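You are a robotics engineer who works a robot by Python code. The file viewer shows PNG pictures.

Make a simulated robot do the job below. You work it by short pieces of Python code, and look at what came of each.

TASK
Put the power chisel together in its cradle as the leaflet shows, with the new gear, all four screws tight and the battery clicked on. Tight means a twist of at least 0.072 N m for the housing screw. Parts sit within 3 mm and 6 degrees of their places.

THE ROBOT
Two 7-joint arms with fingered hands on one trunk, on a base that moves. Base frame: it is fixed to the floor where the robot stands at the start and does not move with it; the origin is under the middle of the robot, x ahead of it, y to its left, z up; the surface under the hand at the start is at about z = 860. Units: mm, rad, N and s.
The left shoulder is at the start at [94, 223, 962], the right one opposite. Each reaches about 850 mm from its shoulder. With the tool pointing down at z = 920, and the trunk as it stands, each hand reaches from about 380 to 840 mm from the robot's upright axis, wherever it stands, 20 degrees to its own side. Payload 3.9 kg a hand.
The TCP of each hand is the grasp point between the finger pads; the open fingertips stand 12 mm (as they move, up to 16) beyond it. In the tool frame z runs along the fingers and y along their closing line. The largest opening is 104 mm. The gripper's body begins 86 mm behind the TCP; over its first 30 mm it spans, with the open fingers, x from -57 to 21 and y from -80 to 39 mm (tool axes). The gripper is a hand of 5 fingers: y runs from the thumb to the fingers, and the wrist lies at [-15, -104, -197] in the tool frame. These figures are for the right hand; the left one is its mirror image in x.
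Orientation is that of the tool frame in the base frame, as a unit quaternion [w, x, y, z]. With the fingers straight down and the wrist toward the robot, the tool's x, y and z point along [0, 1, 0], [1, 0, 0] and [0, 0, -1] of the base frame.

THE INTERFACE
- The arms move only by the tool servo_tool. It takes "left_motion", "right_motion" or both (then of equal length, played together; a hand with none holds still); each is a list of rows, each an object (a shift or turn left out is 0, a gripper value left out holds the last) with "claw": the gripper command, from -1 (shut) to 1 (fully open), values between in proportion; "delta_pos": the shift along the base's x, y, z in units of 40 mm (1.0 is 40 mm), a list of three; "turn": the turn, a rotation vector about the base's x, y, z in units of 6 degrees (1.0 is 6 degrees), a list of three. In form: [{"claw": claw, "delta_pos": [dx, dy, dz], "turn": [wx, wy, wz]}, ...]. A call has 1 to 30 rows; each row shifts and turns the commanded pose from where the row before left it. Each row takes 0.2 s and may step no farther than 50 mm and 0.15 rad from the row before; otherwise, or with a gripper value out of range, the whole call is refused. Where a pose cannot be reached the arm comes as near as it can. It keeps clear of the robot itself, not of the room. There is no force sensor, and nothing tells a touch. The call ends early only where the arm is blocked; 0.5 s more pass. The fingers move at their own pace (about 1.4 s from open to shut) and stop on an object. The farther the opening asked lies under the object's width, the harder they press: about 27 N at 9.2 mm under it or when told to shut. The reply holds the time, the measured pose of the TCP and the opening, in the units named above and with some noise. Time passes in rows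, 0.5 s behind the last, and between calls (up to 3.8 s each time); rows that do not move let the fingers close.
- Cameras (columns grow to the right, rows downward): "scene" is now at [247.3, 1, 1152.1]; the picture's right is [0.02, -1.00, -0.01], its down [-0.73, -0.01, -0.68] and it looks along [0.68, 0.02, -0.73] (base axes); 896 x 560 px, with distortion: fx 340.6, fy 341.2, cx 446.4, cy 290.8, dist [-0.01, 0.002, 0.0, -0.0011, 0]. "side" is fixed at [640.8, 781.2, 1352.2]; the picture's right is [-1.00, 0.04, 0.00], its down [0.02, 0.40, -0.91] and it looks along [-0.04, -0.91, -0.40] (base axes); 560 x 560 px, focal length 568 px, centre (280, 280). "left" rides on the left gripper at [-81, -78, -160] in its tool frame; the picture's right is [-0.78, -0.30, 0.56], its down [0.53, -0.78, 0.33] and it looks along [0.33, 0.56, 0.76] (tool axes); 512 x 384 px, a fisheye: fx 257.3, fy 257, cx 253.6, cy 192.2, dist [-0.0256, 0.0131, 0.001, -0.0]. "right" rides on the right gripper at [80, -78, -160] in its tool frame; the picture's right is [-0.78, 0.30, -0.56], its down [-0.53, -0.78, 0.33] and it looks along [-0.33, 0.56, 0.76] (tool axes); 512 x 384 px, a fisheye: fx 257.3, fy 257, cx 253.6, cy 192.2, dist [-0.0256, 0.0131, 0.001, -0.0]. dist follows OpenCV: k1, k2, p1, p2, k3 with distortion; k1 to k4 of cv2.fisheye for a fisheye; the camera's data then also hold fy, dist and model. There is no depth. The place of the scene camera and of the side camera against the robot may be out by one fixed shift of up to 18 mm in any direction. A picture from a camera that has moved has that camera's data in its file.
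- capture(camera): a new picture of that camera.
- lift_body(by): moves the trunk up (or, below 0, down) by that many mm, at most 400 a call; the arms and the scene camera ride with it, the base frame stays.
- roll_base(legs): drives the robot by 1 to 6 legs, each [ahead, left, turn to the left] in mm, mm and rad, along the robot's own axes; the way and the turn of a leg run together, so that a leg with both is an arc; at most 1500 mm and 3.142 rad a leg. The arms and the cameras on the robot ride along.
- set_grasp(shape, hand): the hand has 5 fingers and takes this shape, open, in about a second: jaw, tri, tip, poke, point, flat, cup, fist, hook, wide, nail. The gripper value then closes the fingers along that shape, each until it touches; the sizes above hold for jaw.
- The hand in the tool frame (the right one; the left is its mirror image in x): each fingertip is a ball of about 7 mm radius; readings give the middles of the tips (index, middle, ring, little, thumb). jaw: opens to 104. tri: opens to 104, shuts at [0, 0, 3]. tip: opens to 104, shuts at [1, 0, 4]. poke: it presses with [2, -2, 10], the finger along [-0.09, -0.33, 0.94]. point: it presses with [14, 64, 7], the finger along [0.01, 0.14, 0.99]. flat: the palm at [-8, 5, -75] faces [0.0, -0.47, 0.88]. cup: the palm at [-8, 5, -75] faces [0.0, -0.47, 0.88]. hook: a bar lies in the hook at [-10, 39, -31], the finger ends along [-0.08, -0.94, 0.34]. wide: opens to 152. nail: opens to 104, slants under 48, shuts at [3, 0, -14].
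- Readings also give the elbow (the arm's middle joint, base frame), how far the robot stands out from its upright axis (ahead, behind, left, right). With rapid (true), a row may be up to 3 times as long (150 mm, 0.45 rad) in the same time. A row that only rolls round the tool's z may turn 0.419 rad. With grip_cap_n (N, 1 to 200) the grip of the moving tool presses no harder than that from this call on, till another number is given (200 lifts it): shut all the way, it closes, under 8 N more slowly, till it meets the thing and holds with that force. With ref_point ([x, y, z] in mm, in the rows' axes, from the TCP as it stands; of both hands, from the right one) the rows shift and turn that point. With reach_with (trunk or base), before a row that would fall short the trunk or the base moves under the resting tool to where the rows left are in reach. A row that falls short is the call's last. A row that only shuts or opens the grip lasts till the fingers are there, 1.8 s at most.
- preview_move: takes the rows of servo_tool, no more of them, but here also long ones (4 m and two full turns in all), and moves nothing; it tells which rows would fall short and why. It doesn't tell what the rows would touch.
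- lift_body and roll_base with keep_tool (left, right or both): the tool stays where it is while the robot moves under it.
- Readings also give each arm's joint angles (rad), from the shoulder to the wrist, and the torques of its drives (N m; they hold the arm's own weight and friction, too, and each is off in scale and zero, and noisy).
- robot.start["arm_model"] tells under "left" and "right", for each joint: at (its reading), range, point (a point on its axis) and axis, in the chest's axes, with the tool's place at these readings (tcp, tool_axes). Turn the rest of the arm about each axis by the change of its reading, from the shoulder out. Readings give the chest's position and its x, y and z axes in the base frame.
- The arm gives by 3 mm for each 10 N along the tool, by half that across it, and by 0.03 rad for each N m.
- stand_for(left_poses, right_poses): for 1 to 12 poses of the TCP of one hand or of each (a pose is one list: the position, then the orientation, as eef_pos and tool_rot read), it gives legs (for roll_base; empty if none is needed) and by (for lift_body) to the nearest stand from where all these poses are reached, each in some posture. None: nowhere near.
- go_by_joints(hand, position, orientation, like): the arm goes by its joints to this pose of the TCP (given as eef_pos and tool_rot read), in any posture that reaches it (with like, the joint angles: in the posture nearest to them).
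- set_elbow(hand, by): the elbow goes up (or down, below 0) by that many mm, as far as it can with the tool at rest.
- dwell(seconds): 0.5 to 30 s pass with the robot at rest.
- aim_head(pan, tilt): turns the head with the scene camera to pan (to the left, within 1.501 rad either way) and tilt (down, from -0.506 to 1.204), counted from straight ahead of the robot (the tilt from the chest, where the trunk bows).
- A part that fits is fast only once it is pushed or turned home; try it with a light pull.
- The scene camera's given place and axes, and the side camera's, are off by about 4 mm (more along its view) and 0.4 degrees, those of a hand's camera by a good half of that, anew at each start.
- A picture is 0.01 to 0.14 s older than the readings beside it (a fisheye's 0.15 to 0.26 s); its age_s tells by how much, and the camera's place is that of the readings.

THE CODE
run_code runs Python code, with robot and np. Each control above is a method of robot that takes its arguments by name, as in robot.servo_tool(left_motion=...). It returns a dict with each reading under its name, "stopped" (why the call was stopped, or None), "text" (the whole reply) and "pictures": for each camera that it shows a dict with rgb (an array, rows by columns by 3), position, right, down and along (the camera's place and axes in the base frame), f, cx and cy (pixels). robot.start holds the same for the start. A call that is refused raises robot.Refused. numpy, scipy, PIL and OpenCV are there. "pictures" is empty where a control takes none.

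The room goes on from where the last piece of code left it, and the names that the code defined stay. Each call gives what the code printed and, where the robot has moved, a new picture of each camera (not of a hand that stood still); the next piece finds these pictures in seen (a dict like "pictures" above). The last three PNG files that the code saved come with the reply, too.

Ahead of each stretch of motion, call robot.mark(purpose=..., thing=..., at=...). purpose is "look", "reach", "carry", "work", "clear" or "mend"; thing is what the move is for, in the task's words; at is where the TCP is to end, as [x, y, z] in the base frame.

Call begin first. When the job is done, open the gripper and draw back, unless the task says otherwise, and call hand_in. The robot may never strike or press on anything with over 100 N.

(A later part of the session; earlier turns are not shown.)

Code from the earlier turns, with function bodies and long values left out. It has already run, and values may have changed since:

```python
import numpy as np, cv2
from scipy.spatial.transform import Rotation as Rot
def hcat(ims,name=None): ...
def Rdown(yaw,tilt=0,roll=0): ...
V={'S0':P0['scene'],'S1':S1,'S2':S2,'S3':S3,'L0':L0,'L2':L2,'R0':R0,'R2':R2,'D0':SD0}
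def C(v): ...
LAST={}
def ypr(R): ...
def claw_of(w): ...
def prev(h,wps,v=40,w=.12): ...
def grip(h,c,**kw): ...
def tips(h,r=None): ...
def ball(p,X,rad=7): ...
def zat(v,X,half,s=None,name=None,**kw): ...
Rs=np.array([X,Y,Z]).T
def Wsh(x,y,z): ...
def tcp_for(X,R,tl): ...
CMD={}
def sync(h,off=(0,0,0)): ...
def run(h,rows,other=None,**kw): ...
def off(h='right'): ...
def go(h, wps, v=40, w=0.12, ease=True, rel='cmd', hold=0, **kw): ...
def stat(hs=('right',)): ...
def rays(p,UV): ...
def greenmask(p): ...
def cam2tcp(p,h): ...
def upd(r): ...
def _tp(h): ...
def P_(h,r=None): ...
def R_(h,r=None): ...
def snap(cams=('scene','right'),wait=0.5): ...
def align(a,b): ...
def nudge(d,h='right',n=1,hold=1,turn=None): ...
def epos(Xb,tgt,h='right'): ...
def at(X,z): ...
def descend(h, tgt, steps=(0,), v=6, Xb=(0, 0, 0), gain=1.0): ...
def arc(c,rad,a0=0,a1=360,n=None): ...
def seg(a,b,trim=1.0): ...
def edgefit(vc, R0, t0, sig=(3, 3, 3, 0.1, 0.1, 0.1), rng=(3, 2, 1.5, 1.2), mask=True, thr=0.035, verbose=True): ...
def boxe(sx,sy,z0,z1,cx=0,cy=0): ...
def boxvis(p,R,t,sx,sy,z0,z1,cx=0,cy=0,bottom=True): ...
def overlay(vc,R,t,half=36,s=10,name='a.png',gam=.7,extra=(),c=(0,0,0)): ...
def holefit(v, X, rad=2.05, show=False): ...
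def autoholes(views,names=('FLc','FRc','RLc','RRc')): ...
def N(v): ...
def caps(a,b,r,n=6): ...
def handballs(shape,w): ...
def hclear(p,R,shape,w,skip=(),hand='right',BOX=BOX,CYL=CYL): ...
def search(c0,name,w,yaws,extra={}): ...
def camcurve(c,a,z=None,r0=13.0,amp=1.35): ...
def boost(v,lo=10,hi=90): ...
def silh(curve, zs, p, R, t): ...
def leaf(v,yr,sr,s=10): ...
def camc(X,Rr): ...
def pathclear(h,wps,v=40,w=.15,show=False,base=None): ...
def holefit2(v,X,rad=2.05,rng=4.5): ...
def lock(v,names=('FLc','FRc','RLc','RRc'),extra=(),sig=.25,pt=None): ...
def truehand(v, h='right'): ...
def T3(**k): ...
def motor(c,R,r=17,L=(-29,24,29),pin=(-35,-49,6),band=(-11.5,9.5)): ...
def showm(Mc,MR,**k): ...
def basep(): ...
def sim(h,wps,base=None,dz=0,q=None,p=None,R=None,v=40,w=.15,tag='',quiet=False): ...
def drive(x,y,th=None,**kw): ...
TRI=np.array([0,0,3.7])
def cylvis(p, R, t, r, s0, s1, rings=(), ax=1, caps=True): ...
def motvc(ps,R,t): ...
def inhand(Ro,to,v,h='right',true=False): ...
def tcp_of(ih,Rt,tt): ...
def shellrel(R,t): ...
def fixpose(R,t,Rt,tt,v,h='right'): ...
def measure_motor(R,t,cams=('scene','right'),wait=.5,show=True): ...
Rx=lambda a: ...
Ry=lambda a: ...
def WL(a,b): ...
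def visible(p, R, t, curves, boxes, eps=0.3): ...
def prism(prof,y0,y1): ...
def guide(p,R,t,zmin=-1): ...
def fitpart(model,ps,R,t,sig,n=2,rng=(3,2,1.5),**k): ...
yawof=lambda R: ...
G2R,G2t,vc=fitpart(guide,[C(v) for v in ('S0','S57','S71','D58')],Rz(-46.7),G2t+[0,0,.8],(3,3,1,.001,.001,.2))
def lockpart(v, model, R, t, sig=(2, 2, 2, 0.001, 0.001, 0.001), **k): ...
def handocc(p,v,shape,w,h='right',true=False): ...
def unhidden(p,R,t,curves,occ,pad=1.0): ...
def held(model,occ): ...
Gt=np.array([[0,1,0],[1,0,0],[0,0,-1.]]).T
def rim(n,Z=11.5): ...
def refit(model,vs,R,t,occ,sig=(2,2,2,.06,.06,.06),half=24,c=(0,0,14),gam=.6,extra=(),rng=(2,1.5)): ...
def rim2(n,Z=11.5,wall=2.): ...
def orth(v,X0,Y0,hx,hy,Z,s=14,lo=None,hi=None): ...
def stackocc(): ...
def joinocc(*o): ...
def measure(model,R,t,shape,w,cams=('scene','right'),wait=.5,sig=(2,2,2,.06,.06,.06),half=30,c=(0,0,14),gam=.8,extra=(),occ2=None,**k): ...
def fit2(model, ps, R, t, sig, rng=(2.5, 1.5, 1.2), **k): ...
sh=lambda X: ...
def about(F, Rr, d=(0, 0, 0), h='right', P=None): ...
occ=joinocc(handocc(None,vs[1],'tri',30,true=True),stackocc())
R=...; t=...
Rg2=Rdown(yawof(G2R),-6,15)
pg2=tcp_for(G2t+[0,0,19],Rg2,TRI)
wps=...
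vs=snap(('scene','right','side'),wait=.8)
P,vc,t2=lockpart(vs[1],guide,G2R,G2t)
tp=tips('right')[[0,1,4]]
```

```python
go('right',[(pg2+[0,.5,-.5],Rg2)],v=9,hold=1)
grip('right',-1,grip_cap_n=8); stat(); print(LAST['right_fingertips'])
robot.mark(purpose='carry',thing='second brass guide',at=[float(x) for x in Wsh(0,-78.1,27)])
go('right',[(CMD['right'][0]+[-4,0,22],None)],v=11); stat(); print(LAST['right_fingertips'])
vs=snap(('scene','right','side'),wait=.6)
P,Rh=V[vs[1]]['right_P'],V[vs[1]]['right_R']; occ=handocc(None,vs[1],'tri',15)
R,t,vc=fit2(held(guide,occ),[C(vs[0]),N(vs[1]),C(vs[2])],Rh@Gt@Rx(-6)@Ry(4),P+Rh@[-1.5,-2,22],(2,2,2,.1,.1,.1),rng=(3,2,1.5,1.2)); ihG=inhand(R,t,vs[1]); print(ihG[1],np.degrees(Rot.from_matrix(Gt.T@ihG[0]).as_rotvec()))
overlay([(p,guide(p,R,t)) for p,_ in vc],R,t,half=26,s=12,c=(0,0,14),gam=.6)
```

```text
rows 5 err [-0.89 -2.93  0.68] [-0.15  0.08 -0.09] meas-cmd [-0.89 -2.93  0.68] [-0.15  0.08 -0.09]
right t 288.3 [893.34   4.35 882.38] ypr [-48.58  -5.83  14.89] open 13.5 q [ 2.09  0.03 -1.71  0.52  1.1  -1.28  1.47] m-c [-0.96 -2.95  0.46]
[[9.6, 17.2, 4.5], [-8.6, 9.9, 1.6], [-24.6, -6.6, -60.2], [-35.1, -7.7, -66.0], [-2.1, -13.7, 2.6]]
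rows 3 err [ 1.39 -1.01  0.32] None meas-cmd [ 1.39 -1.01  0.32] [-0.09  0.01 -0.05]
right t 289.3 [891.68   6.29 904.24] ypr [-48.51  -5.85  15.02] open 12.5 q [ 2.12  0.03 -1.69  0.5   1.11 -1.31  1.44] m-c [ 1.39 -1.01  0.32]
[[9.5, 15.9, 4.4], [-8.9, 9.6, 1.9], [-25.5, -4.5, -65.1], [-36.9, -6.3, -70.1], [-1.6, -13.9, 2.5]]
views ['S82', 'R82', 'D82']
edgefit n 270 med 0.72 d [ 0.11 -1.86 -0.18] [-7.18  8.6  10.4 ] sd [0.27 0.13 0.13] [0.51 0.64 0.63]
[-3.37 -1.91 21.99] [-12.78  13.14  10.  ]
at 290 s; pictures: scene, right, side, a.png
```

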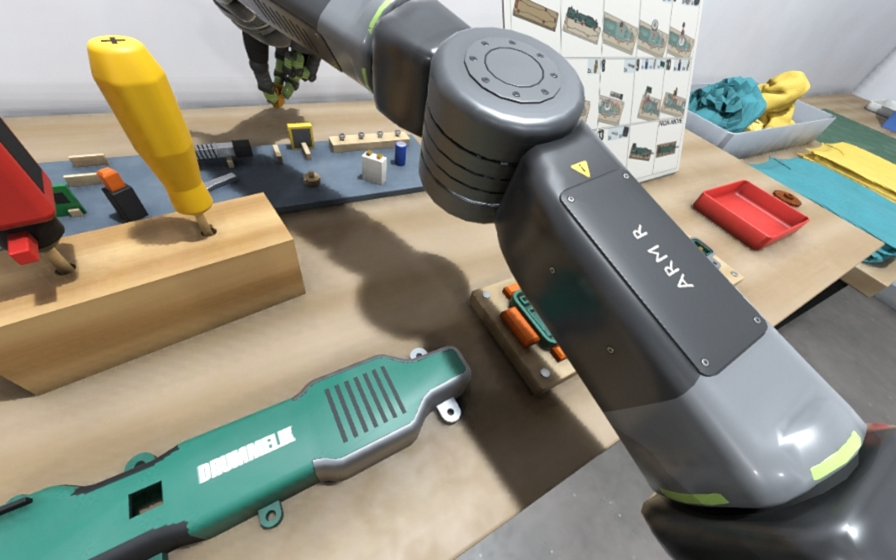

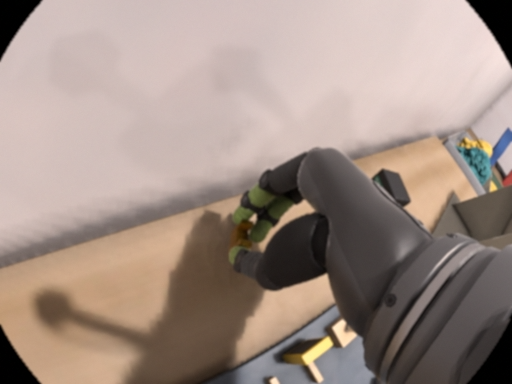

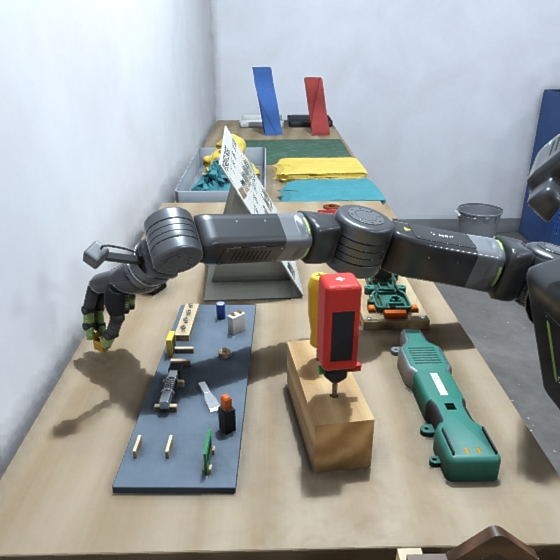

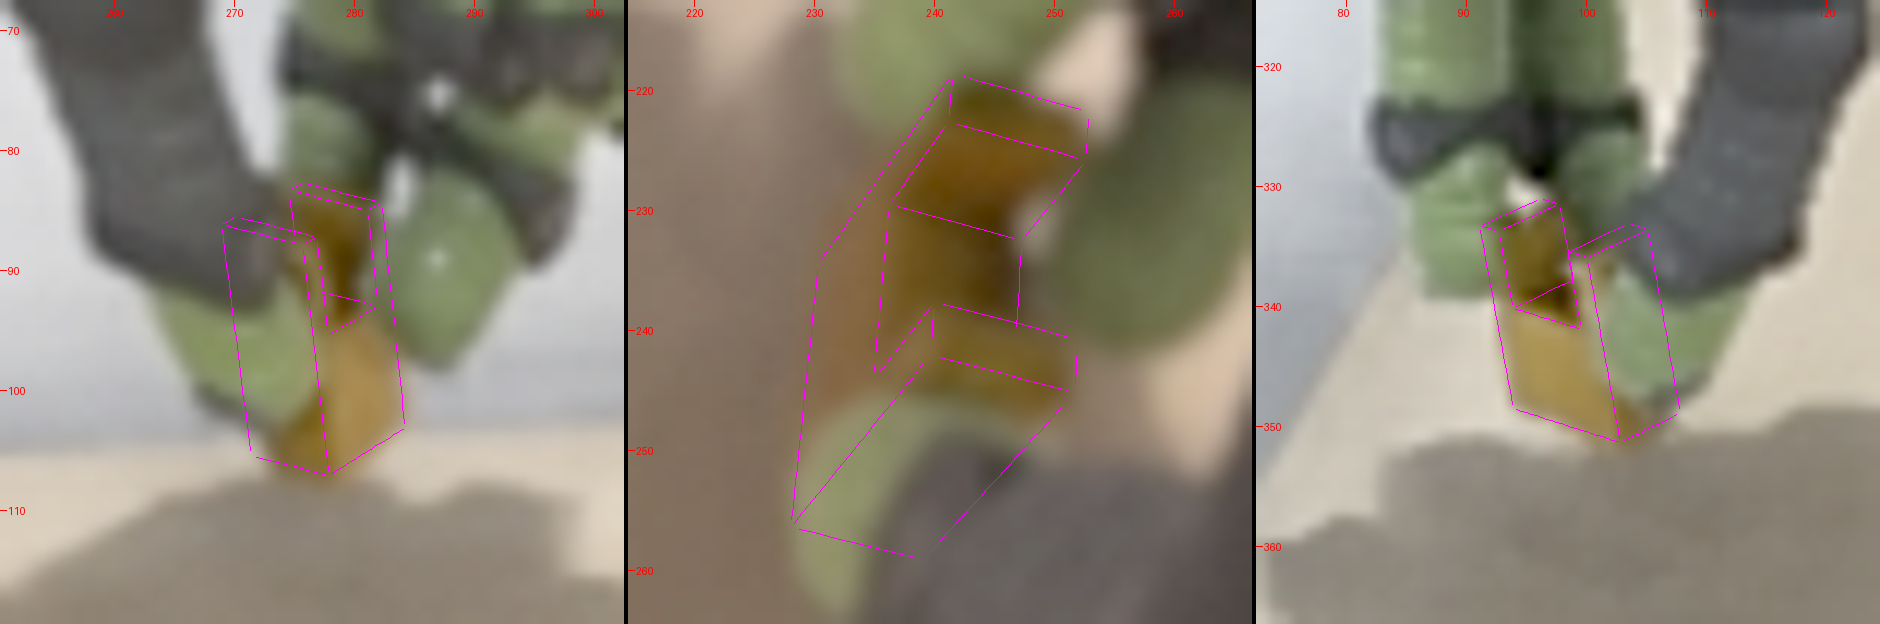

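```python
print((tips('right')[[0,1,4]]-t)@R)
p,Rp=tcp_of(ihG,Rs,Wsh(0,-78.1,24)); print(p,ypr(Rp))
wps=[(CMD['right'][0]+[-50,-4,45],None),((640,-40,965),Rdown(-25,-8,14)),((480,-200,970),Rp),(p+[12,15,40],Rp),(p,Rp)]
sim('right',wps)
go('right',wps,v=[22,33,35,33,13],w=.09); stat(); print(LAST['right_fingertips'])
def measure(model,R,t,shape,w,cams=('scene','right'),wait=.5,sig=(1.5,1.5,1.5,.04,.04,.04),half=26,c=(0,0,14),gam=.8,extra=(),occ2=None,rng=(2.5,1.5,1.2),**k):
    vs=snap(cams,wait=wait)
    for v in vs: lock(v)
    occ=handocc(None,vs[1],shape,w,true=True)
    if occ2 is not None: occ=joinocc(occ,occ2)
    P,Rh=truehand(vs[1])
    if t is None: R,t=Rh@R[0],P+Rh@R[1]; print('expected',end=' '); shellrel(R,t)
    R,t,vc=fit2(held(model,occ),[C(v) for v in vs],R,t,sig,rng=rng,**k)
    shellrel(R,t); print('hand',sh(P),'true-cmd',P-CMD['right'][0],'open',LAST['right_opening'],'torques',LAST['right_joint torques'])
    overlay([(p,model(p,R,t)) for p,_ in vc],R,t,half=half,s=int(900/len(vs)/half),c=c,gam=gam,extra=extra)
    return vs,R,t
vs,R,t=measure(guide,ihG,None,'tri',13,wait=.8,extra=rim('g2'),occ2=stackocc(),sig=(2,2,2,.07,.07,.07),rng=(3,2,1.5,1.2))
```

```text
[[ 14.66   5.38  23.41]
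 [  5.34 -11.56  20.11]
 [-15.99   0.18  16.46]]
[ 397.89 -399.01  924.07] [-12.62 -11.83  14.07]
 rows 19 ikerr 0.000 margin (0.19, 4, 11) {'leafL': (59, 'tips', 10)} q [ 2.58  2.1  -1.43  1.95  1.68 -1.53  0.15] elbow [  50. -366.  864.]
rows 27 err [-0.71 -0.7   1.49] [ 0.08 -0.    0.06] meas-cmd [-0.71 -0.7   1.49] [ 0.08 -0.    0.06]
right t 296.5 [ 397.18 -399.71  925.56] ypr [-12.58 -11.81  14.15] open 12.4 q [ 2.56  2.09 -1.4   1.95  1.69 -1.53  0.16] m-c [-0.71 -0.7   1.49]
[[9.5, 15.9, 4.4], [-8.9, 9.6, 1.9], [-25.2, -4.4, -65.8], [-36.9, -6.4, -70.4], [0.7, -14.6, 3.4]]
views ['S83', 'R83']
S83 4 holes; px before [ 0.7  0.1  0.4  0.   0.5 -0.3  0.5 -0.2] after [ 0.1  0.1 -0.1  0.1  0.  -0.2  0.1 -0.1]
R83 3 holes; px before [ 1.6  0.5  1.6  0.6  1.4 -0.1] after [-0.  -0.   0.   0.1  0.  -0.1]
expected shell xyz [ -0.89 -80.25  25.64] rot xyz deg [ 0.07 -0.01 -0.12]
edgefit n 165 med 0.78 d [1.24 2.04 1.25] [ 5.33 -5.12 -2.21] sd [0.2  0.34 0.18] [1.25 0.55 1.18]
shell xyz [  0.35 -78.21  26.9 ] rot xyz deg [ 5.39 -5.13 -2.33]
hand [ -3.94 -81.77  47.71] true-cmd [-0.94 -2.15  1.64] open 12.4 torques [0.48, -6.37, 5.04, 1.14, 0.26, 1.22, -0.02]
at 297 s; pictures: scene, right, side, a.png
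```

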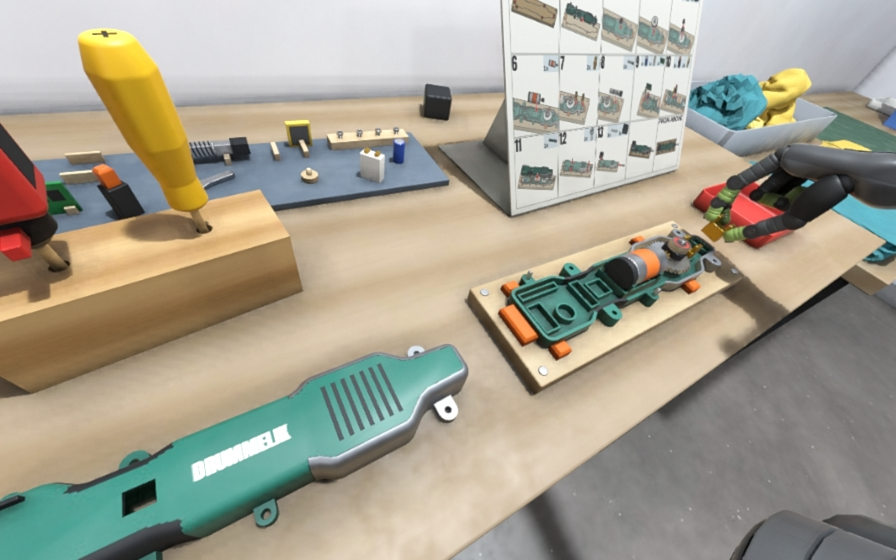

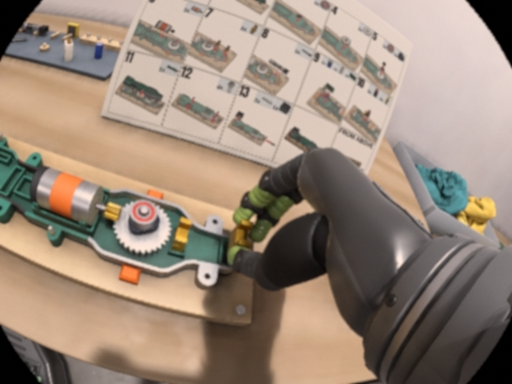

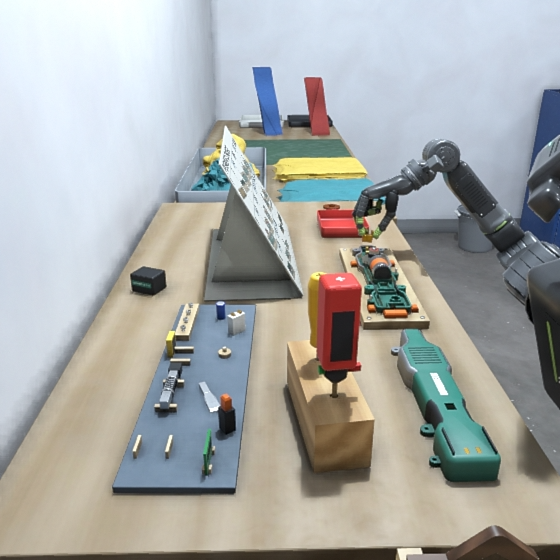

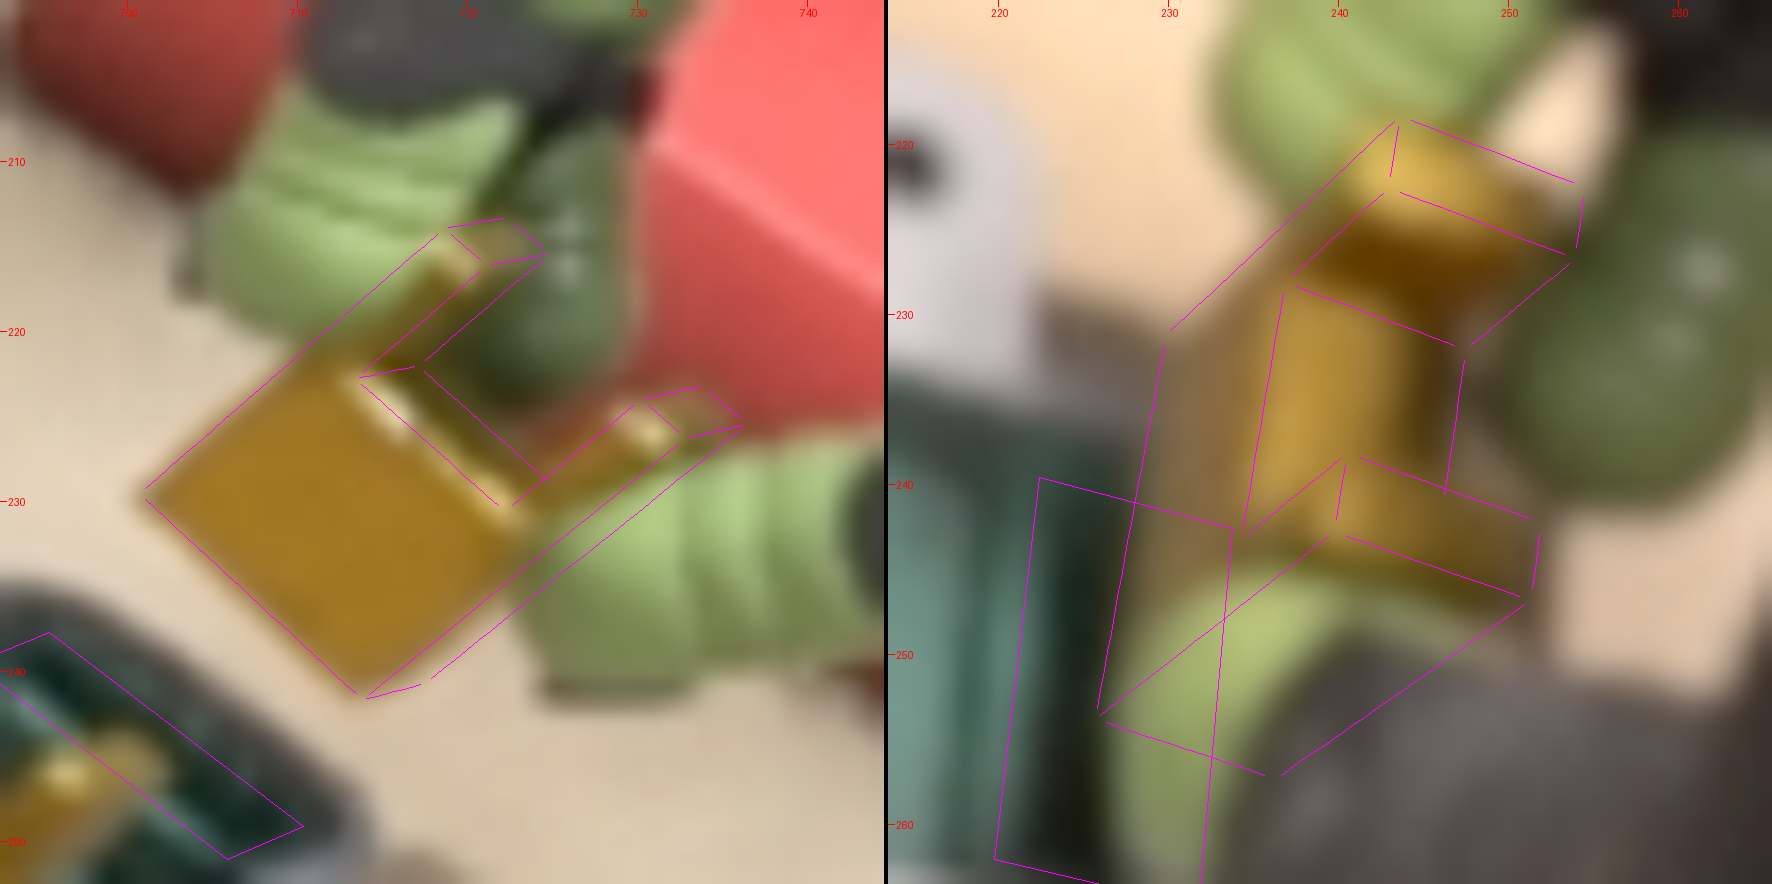

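```python
ihG=inhand(R,t,vs[1],true=True)
p,Rp=fixpose(R,t,Rs@Rx(1)@Ry(-4),Wsh(.3,-78.2,14.5),vs[1])
go('right',[(p,Rp)],v=4,w=.04,ease=False,hold=1)
vs,R,t=measure(guide,ihG,None,'tri',13,extra=rim('g2'),occ2=stackocc())
```

```text
rows 4 err [-0.18 -2.41 -0.05] [-0.1  -0.1  -0.32] meas-cmd [-0.18 -2.41 -0.05] [-0.1  -0.1  -0.32]
views ['S84', 'R84']
S84 4 holes; px before [ 0.6 -0.   0.5 -0.2  0.5 -0.3  0.7 -0.2] after [ 0.   0.1 -0.  -0.  -0.1 -0.1  0.2 -0. ]
R84 3 holes; px before [ 0.5  0.2  0.5 -0.2 -0.2 -0.9] after [ 0.   0.1 -0.  -0.  -0.  -0.1]
expected shell xyz [  0.57 -78.63  14.1 ] rot xyz deg [ 0.9  -4.14 -0.3 ]
edgefit n 163 med 0.64 d [0.13 0.65 0.18] [1.44 0.22 0.94] sd [0.24 0.41 0.21] [1.14 0.56 1.1 ]
shell xyz [  0.7  -77.98  14.3 ] rot xyz deg [ 2.3  -3.93  0.69]
hand [ -3.26 -80.65  35.21] true-cmd [-0.73 -2.53  1.24] open 12.4 torques [0.71, -6.67, 5.19, 0.86, 0.26, 1.21, -0.02]
at 299 s; pictures: scene, right, side, a.png
```

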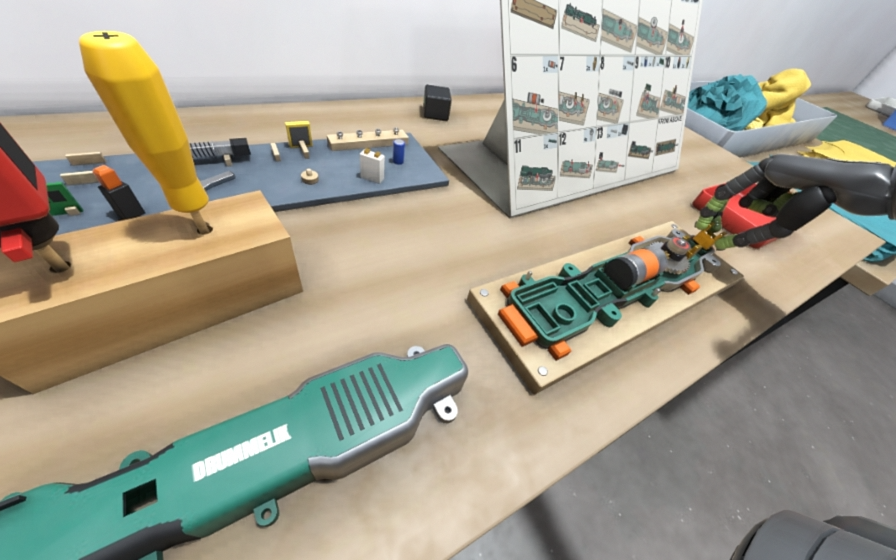

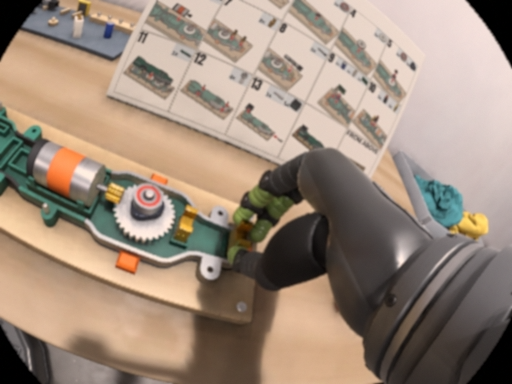

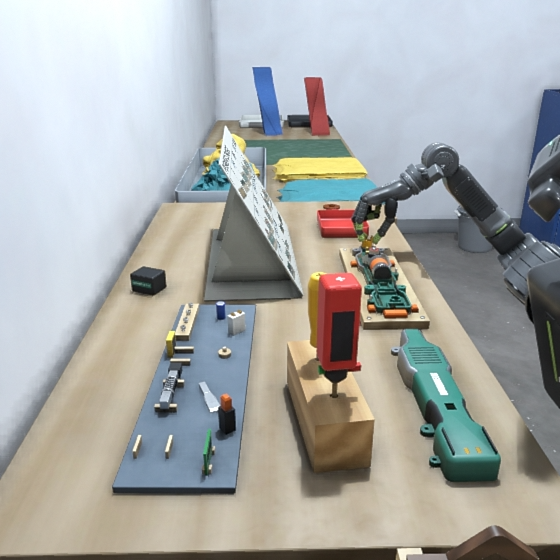

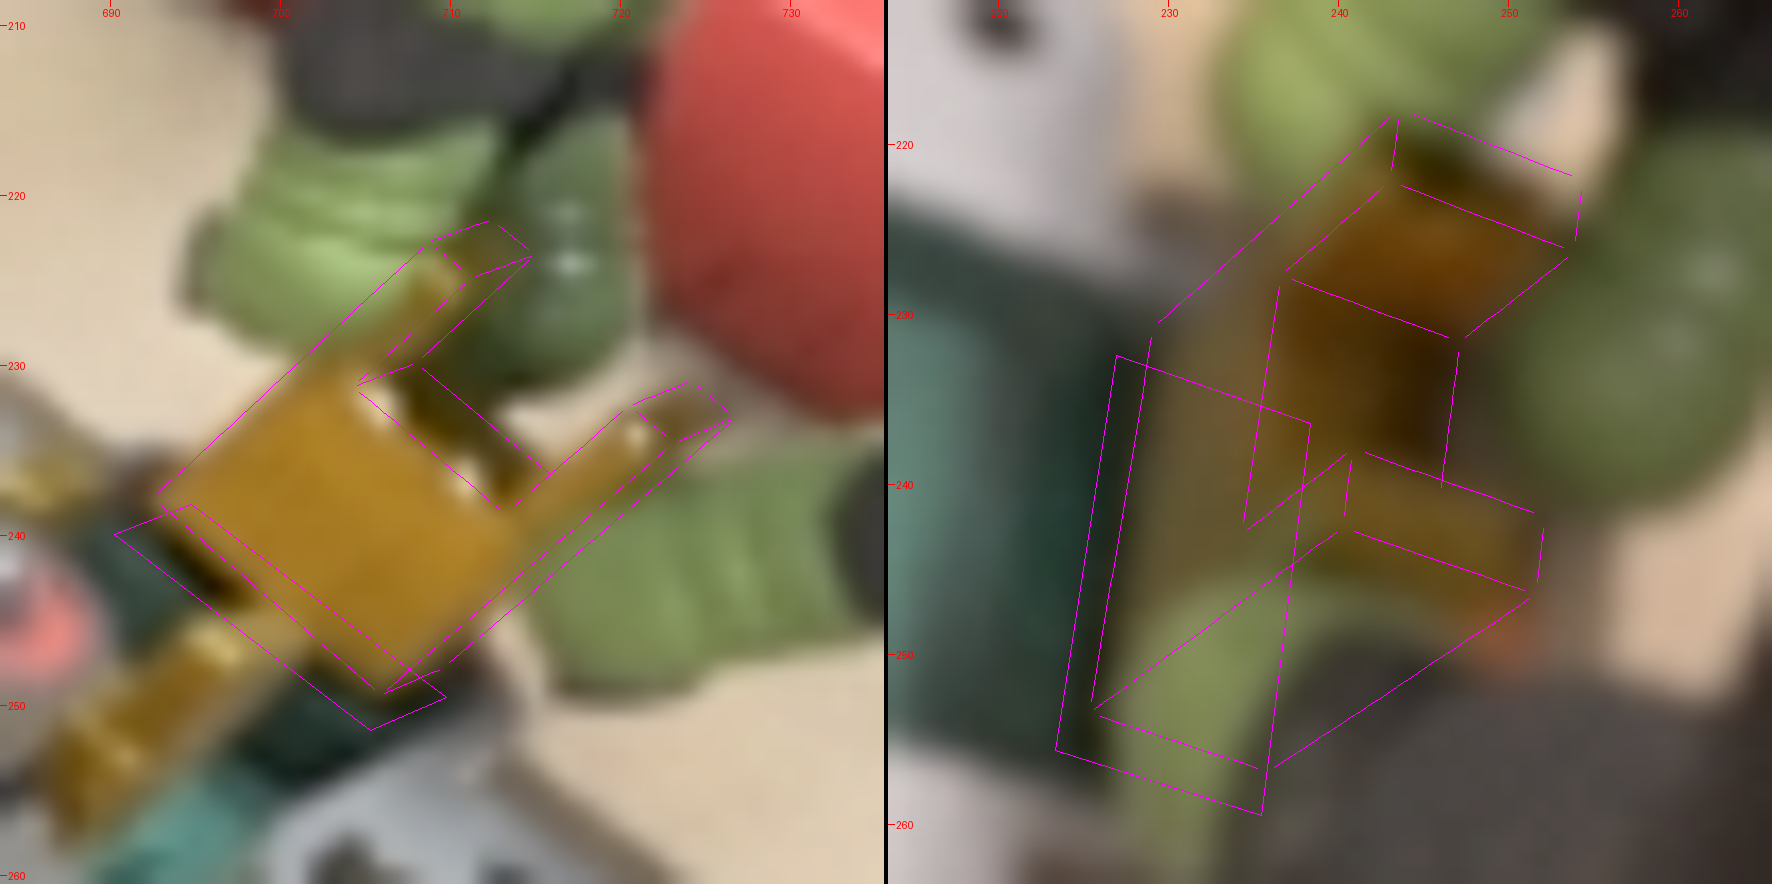

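```python
ihG=inhand(R,t,vs[1],true=True)
st=lambda *d:{'delta_pos':[float(x)/40 for x in d]}
run('right',[st(-.2,0,-1.7),st(0,0,-1.5),st(0,0,0),st(-1.4,0,0),st(0,0,0),st(0,0,-1.5),st(0,0,-1.5),st(0,0,0)])
vs,R,t=measure(guide,ihG,None,'tri',13,extra=rim('g2'),occ2=stackocc(),sig=(1,1,1,.03,.03,.03),rng=(2,1.5,1.2))
```

```text
views ['S85', 'R85']
S85 4 holes; px before [ 0.5  0.1  0.2  0.   0.4 -0.1  0.6 -0.1] after [ 0.1  0.1 -0.2  0.   0.  -0.1  0.2 -0.1]
R85 3 holes; px before [0.2 1.5 0.2 1.6 0.6 1.4] after [-0.  -0.  -0.   0.1  0.  -0. ]
expected shell xyz [ -0.48 -76.39  10.6 ] rot xyz deg [ 2.23 -3.96  0.76]
edgefit n 111 med 0.61 d [ 0.08 -1.54  0.42] [-1.07  1.89  1.05] sd [0.26 0.54 0.25] [1.59 0.63 1.23]
shell xyz [ -0.4  -77.94  10.97] rot xyz deg [ 1.11 -2.1   1.81]
hand [ -4.44 -79.03  31.51] true-cmd [-0.28 -0.88  3.74] open 12.2 torques [-1.04, -4.77, 3.25, 0.63, -0.25, 0.28, -0.16]
at 301 s; pictures: scene, right, side, a.png
```

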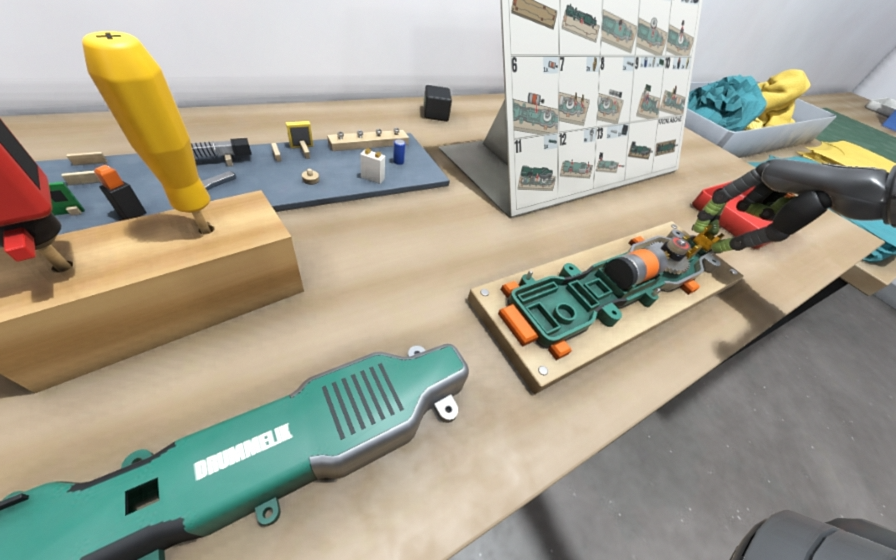

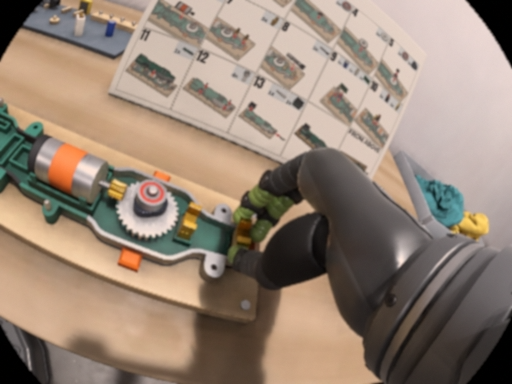

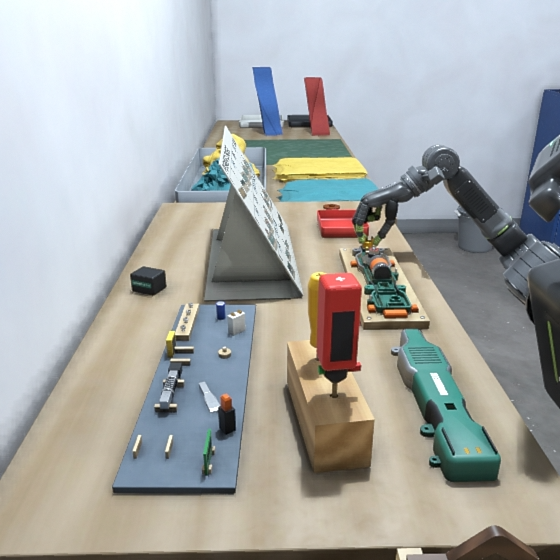

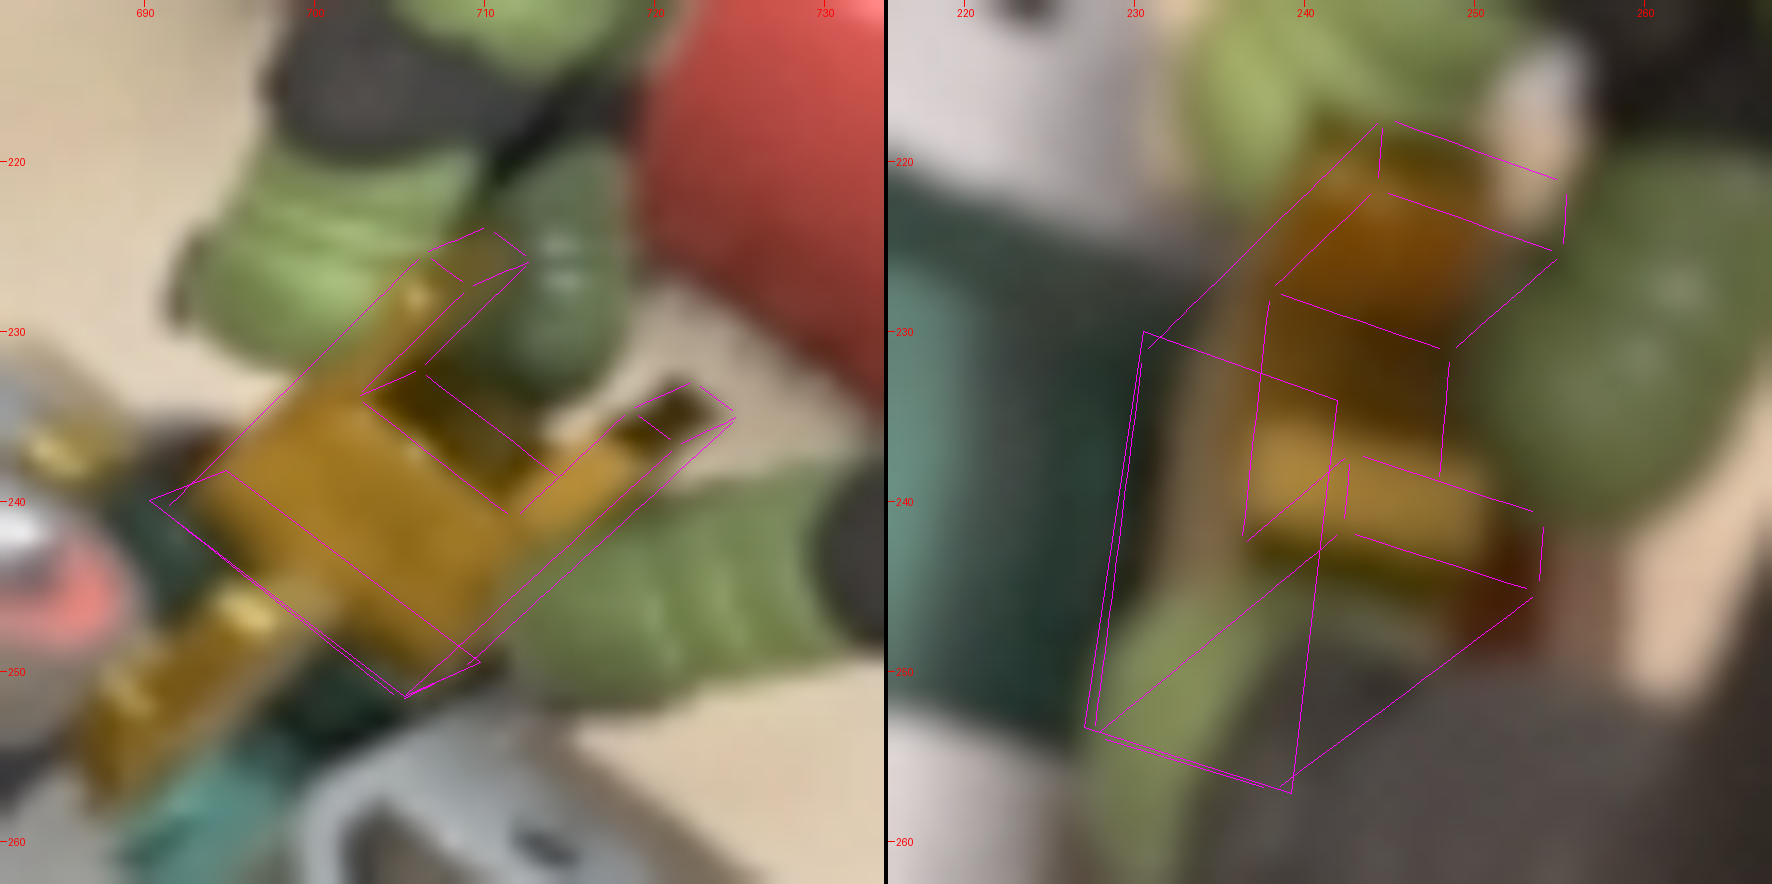

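```python
occ=joinocc(handocc(None,vs[1],'tri',13,true=True),stackocc())
R,t,vc=fit2(held(guide,occ),[C(v) for v in vs],Rs@Rx(-8)@Ry(-2),Wsh(-.4,-79.6,11.2),(1,1,1,.04,.04,.04),rng=(1.5,1.2)); shellrel(R,t)
overlay([(p,guide(p,R,t)) for p,_ in vc],R,t,half=26,s=17,c=(0,0,14),gam=.8,extra=rim('g2'))
hcat([orth(v,0,-78.1,19,14,Z,12) for v,Z in (('R54',11.5),('R54',13.8),('R49',11.5),('R49',13.8))],'b.png')
```

```text
edgefit n 157 med 0.71 d [ 0.21 -0.18  1.39] [-0.95 -1.42 -1.75] sd [0.23 0.2  0.22] [0.69 0.56 0.83]
shell xyz [ -0.24 -79.59  12.61] rot xyz deg [-8.92 -3.54 -1.52]
at 301 s; pictures: a.png, b.png
```

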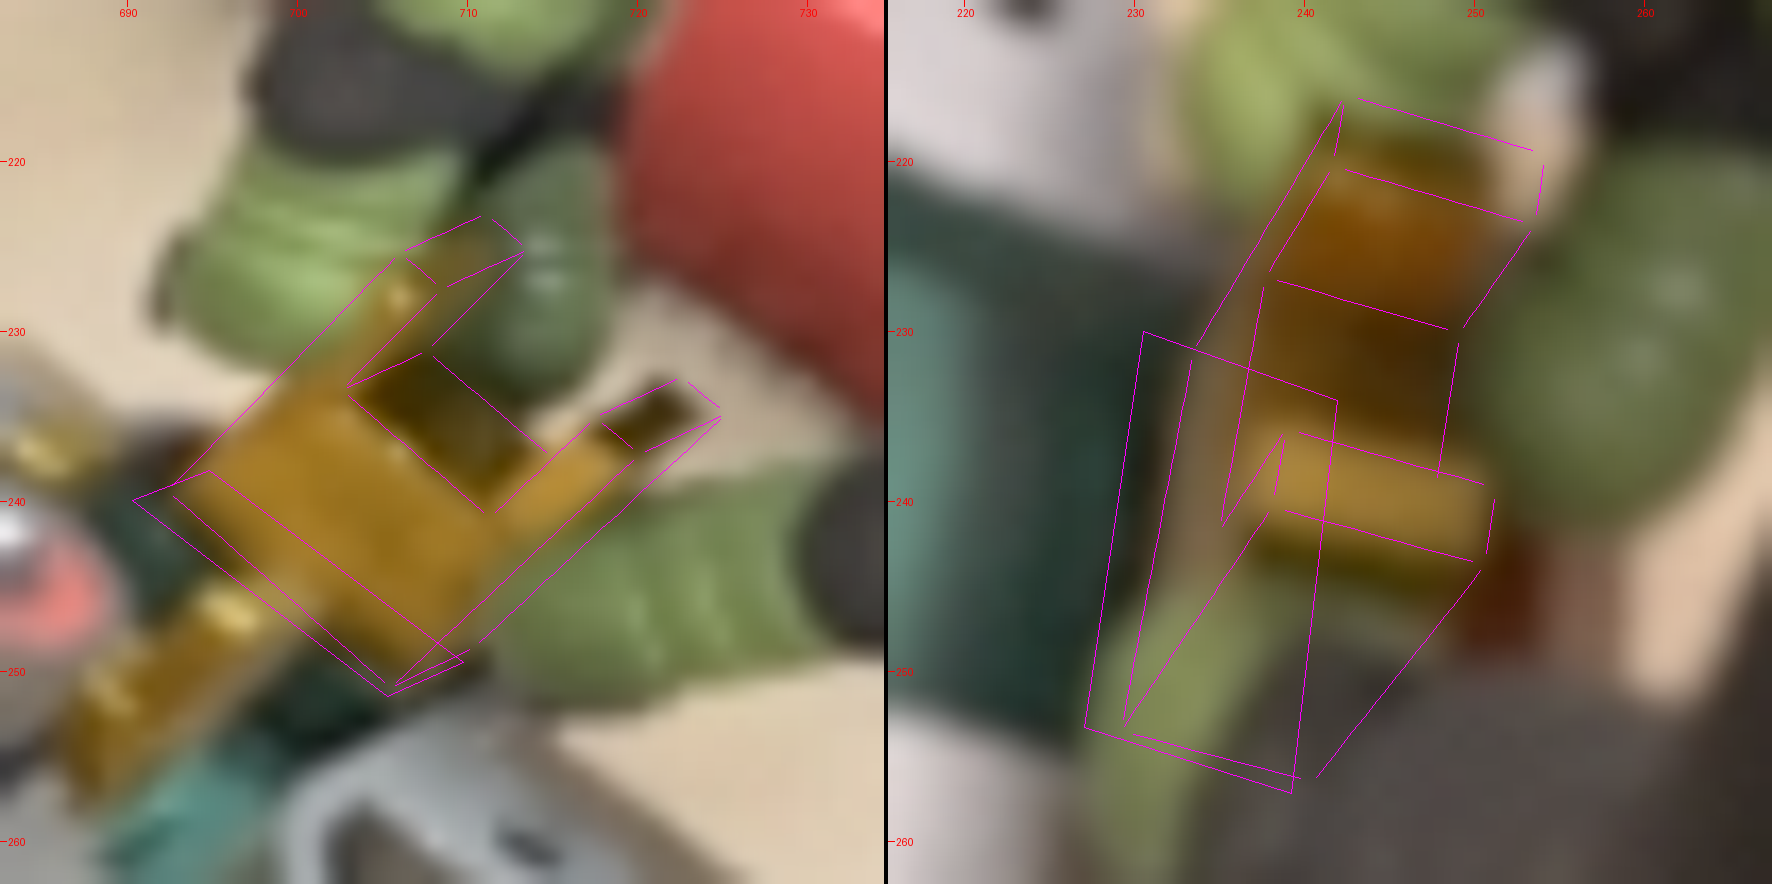

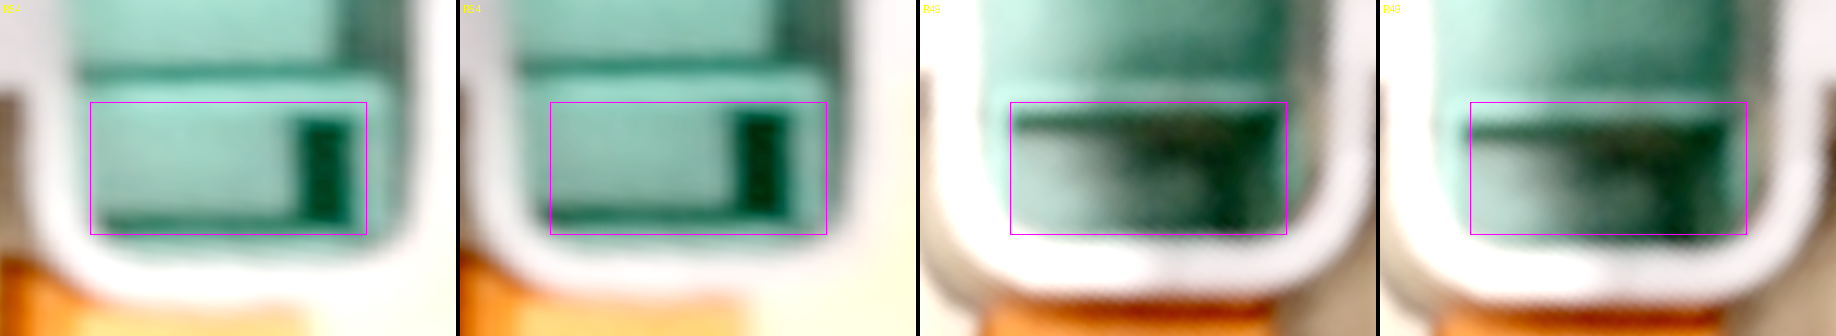

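```python
run('right',[st(0,0,2),st(0,0,1.6),st(.4,1.3,0),st(0,0,0)])
vs=snap()
for v in vs: lock(v)
P,Rh=truehand(vs[1]); print(sh(P),P-CMD['right'][0],LAST['right_joint torques'])
occ=joinocc(handocc(None,vs[1],'tri',13,true=True),stackocc())
res=[]
for rx,Y in ((0,-77.3),(-3,-78),(-6,-78.8),(-9,-79.5)):
    R,t,vc=fit2(held(guide,occ),[C(v) for v in vs],Rs@Rx(rx)@Ry(-3),Wsh(-.2,Y,13.3),(1,1,1,.04,.04,.04),rng=(1.5,1.2)); shellrel(R,t); res.append((R,t))
R,t=res[2]
overlay([(p,guide(p,R,t)) for p,_ in vc],R,t,half=26,s=17,c=(0,0,14),gam=.8,extra=rim('g2'))
```

```text
views ['S86', 'R86']
S86 4 holes; px before [ 0.5  0.2  0.1  0.   0.2 -0.1  0.3 -0.1] after [ 0.2  0.2 -0.1  0.  -0.  -0.1  0.1 -0.1]
R86 3 holes; px before [-0.4  0.3 -0.2  0.6  0.4  0.4] after [-0.  -0.   0.   0.1  0.  -0. ]
[ -4.42 -79.11  33.07] [-0.67 -2.27  1.7 ] [0.12, -6.62, 4.75, 0.83, 0.1, 1.07, -0.08]
edgefit n 147 med 0.71 d [-0.5  -0.53  0.26] [-1.92 -0.91  0.3 ] sd [0.2 0.5 0.2] [1.39 0.51 1.04]
shell xyz [ -0.72 -77.83  13.53] rot xyz deg [-1.92 -3.91  0.25]
edgefit n 153 med 0.71 d [-0.41 -0.9   0.3 ] [-2.77 -1.01  0.13] sd [0.22 0.31 0.2 ] [0.94 0.56 0.8 ]
shell xyz [ -0.63 -78.89  13.62] rot xyz deg [-5.78 -4.01  0.16]
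edgefit n 159 med 0.68 d [-0.46 -0.33  0.2 ] [-0.47 -0.88  0.1 ] sd [0.21 0.22 0.22] [0.72 0.54 0.76]
shell xyz [ -0.67 -79.11  13.51] rot xyz deg [-6.47 -3.87  0.29]
edgefit n 159 med 0.73 d [-0.4   0.28  0.27] [ 2.23 -1.03 -0.03] sd [0.21 0.22 0.22] [0.74 0.55 0.79]
shell xyz [ -0.61 -79.19  13.5 ] rot xyz deg [-6.76 -4.02  0.34]
at 303 s; pictures: scene, side, a.png
```

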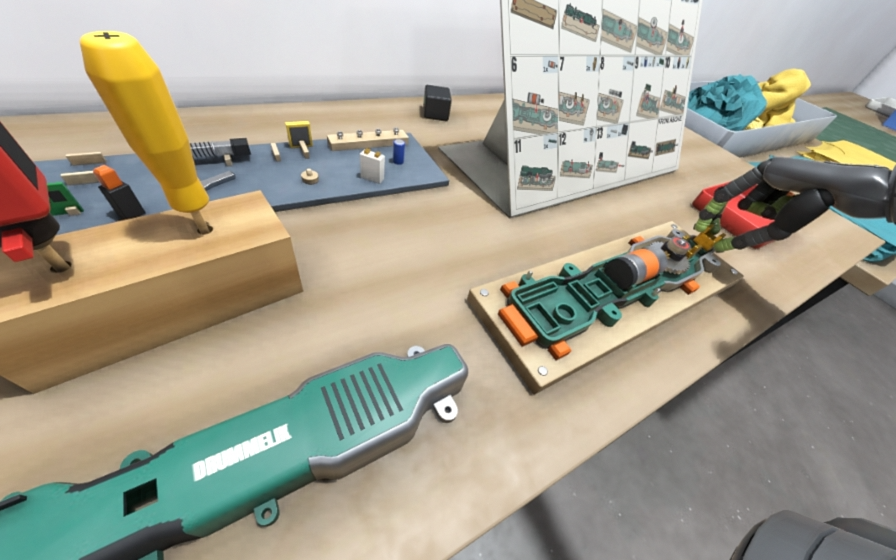

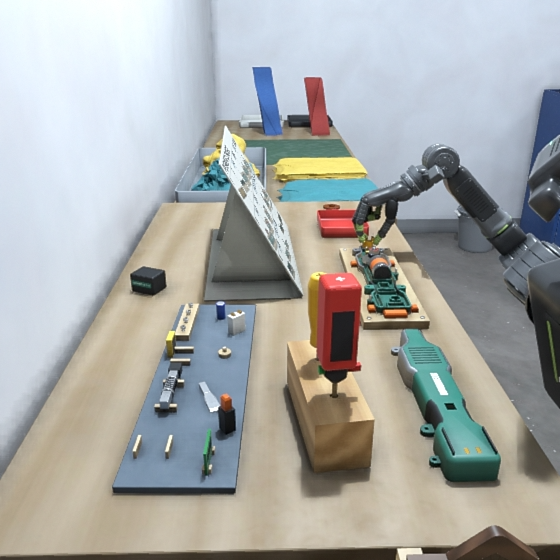

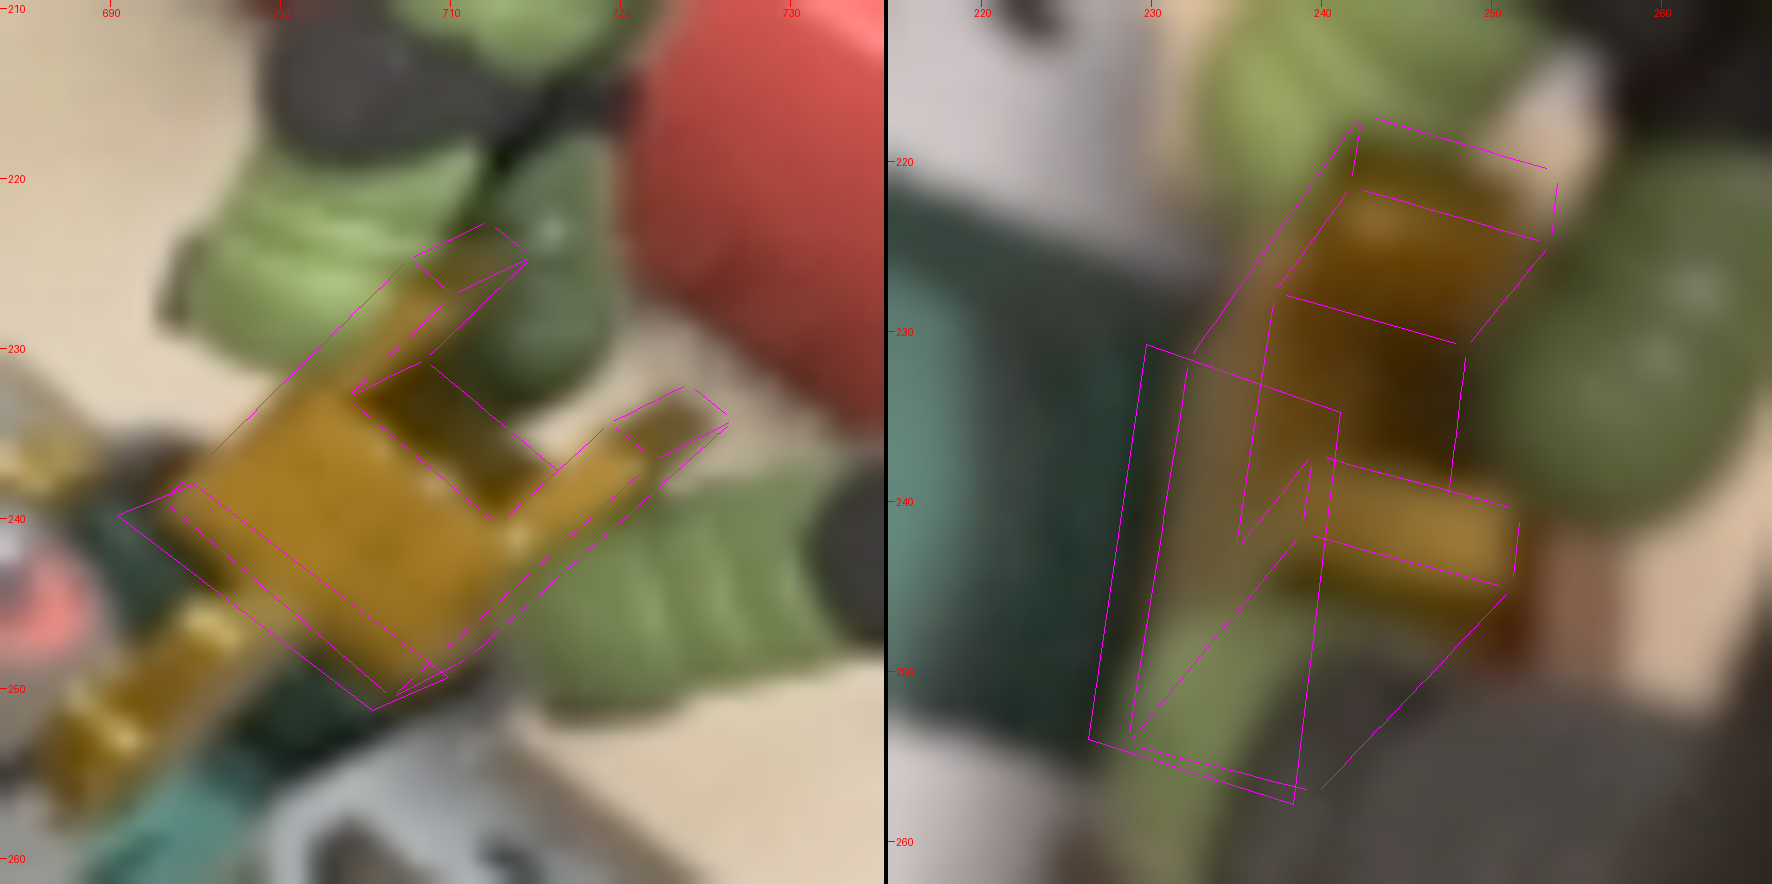

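```python
p,Rp=fixpose(R,t,Rs@Rx(-3)@Ry(-2.5),Wsh(-.15,-78.05,14.0),vs[1]); print(p-CMD['right'][0])
ihG=inhand(R,t,vs[1],true=True)
nudge([0,0,.6],hold=0); go('right',[(p,Rp)],v=2,w=.04,ease=False,hold=1)
run('right',[st(0,0,-1.6),st(0,0,-1.6),st(0,0,-1.3),st(0,0,0)])
vs,R,t=measure(guide,ihG,None,'tri',13,extra=rim('g2'),occ2=stackocc(),sig=(1,1,1,.04,.04,.04),rng=(1.5,1.2))
```

```text
[ 0.99 -0.14  0.54]
rows 2 err [-0.24 -1.75  0.68] [ 0.05  0.16 -0.12] meas-cmd [-0.24 -1.75  0.68] [ 0.05  0.16 -0.12]
views ['S87', 'R87']
S87 4 holes; px before [ 0.5  0.1  0.3  0.   0.3 -0.1  0.4 -0.1] after [ 0.1  0.1 -0.1  0.  -0.  -0.1  0.  -0.1]
R87 3 holes; px before [ 1.5  0.4  1.4  0.4  1.2 -0.1] after [ 0.   0.  -0.   0.   0.  -0.1]
expected shell xyz [ -0.45 -77.49  11.53] rot xyz deg [-2.87 -2.48  0.34]
edgefit n 129 med 0.76 d [ 0.31 -0.6   1.18] [-3.2  -1.65 -1.42] sd [0.33 0.31 0.26] [0.91 0.72 0.91]
shell xyz [ -0.19 -78.03  12.76] rot xyz deg [-6.03 -4.18 -1.11]
hand [ -3.72 -78.74  31.15] true-cmd [-0.94 -1.76  3.74] open 12.7 torques [-0.81, -5.51, 3.43, 0.82, -0.04, 0.38, -0.12]
at 305 s; pictures: scene, right, side, a.png
```

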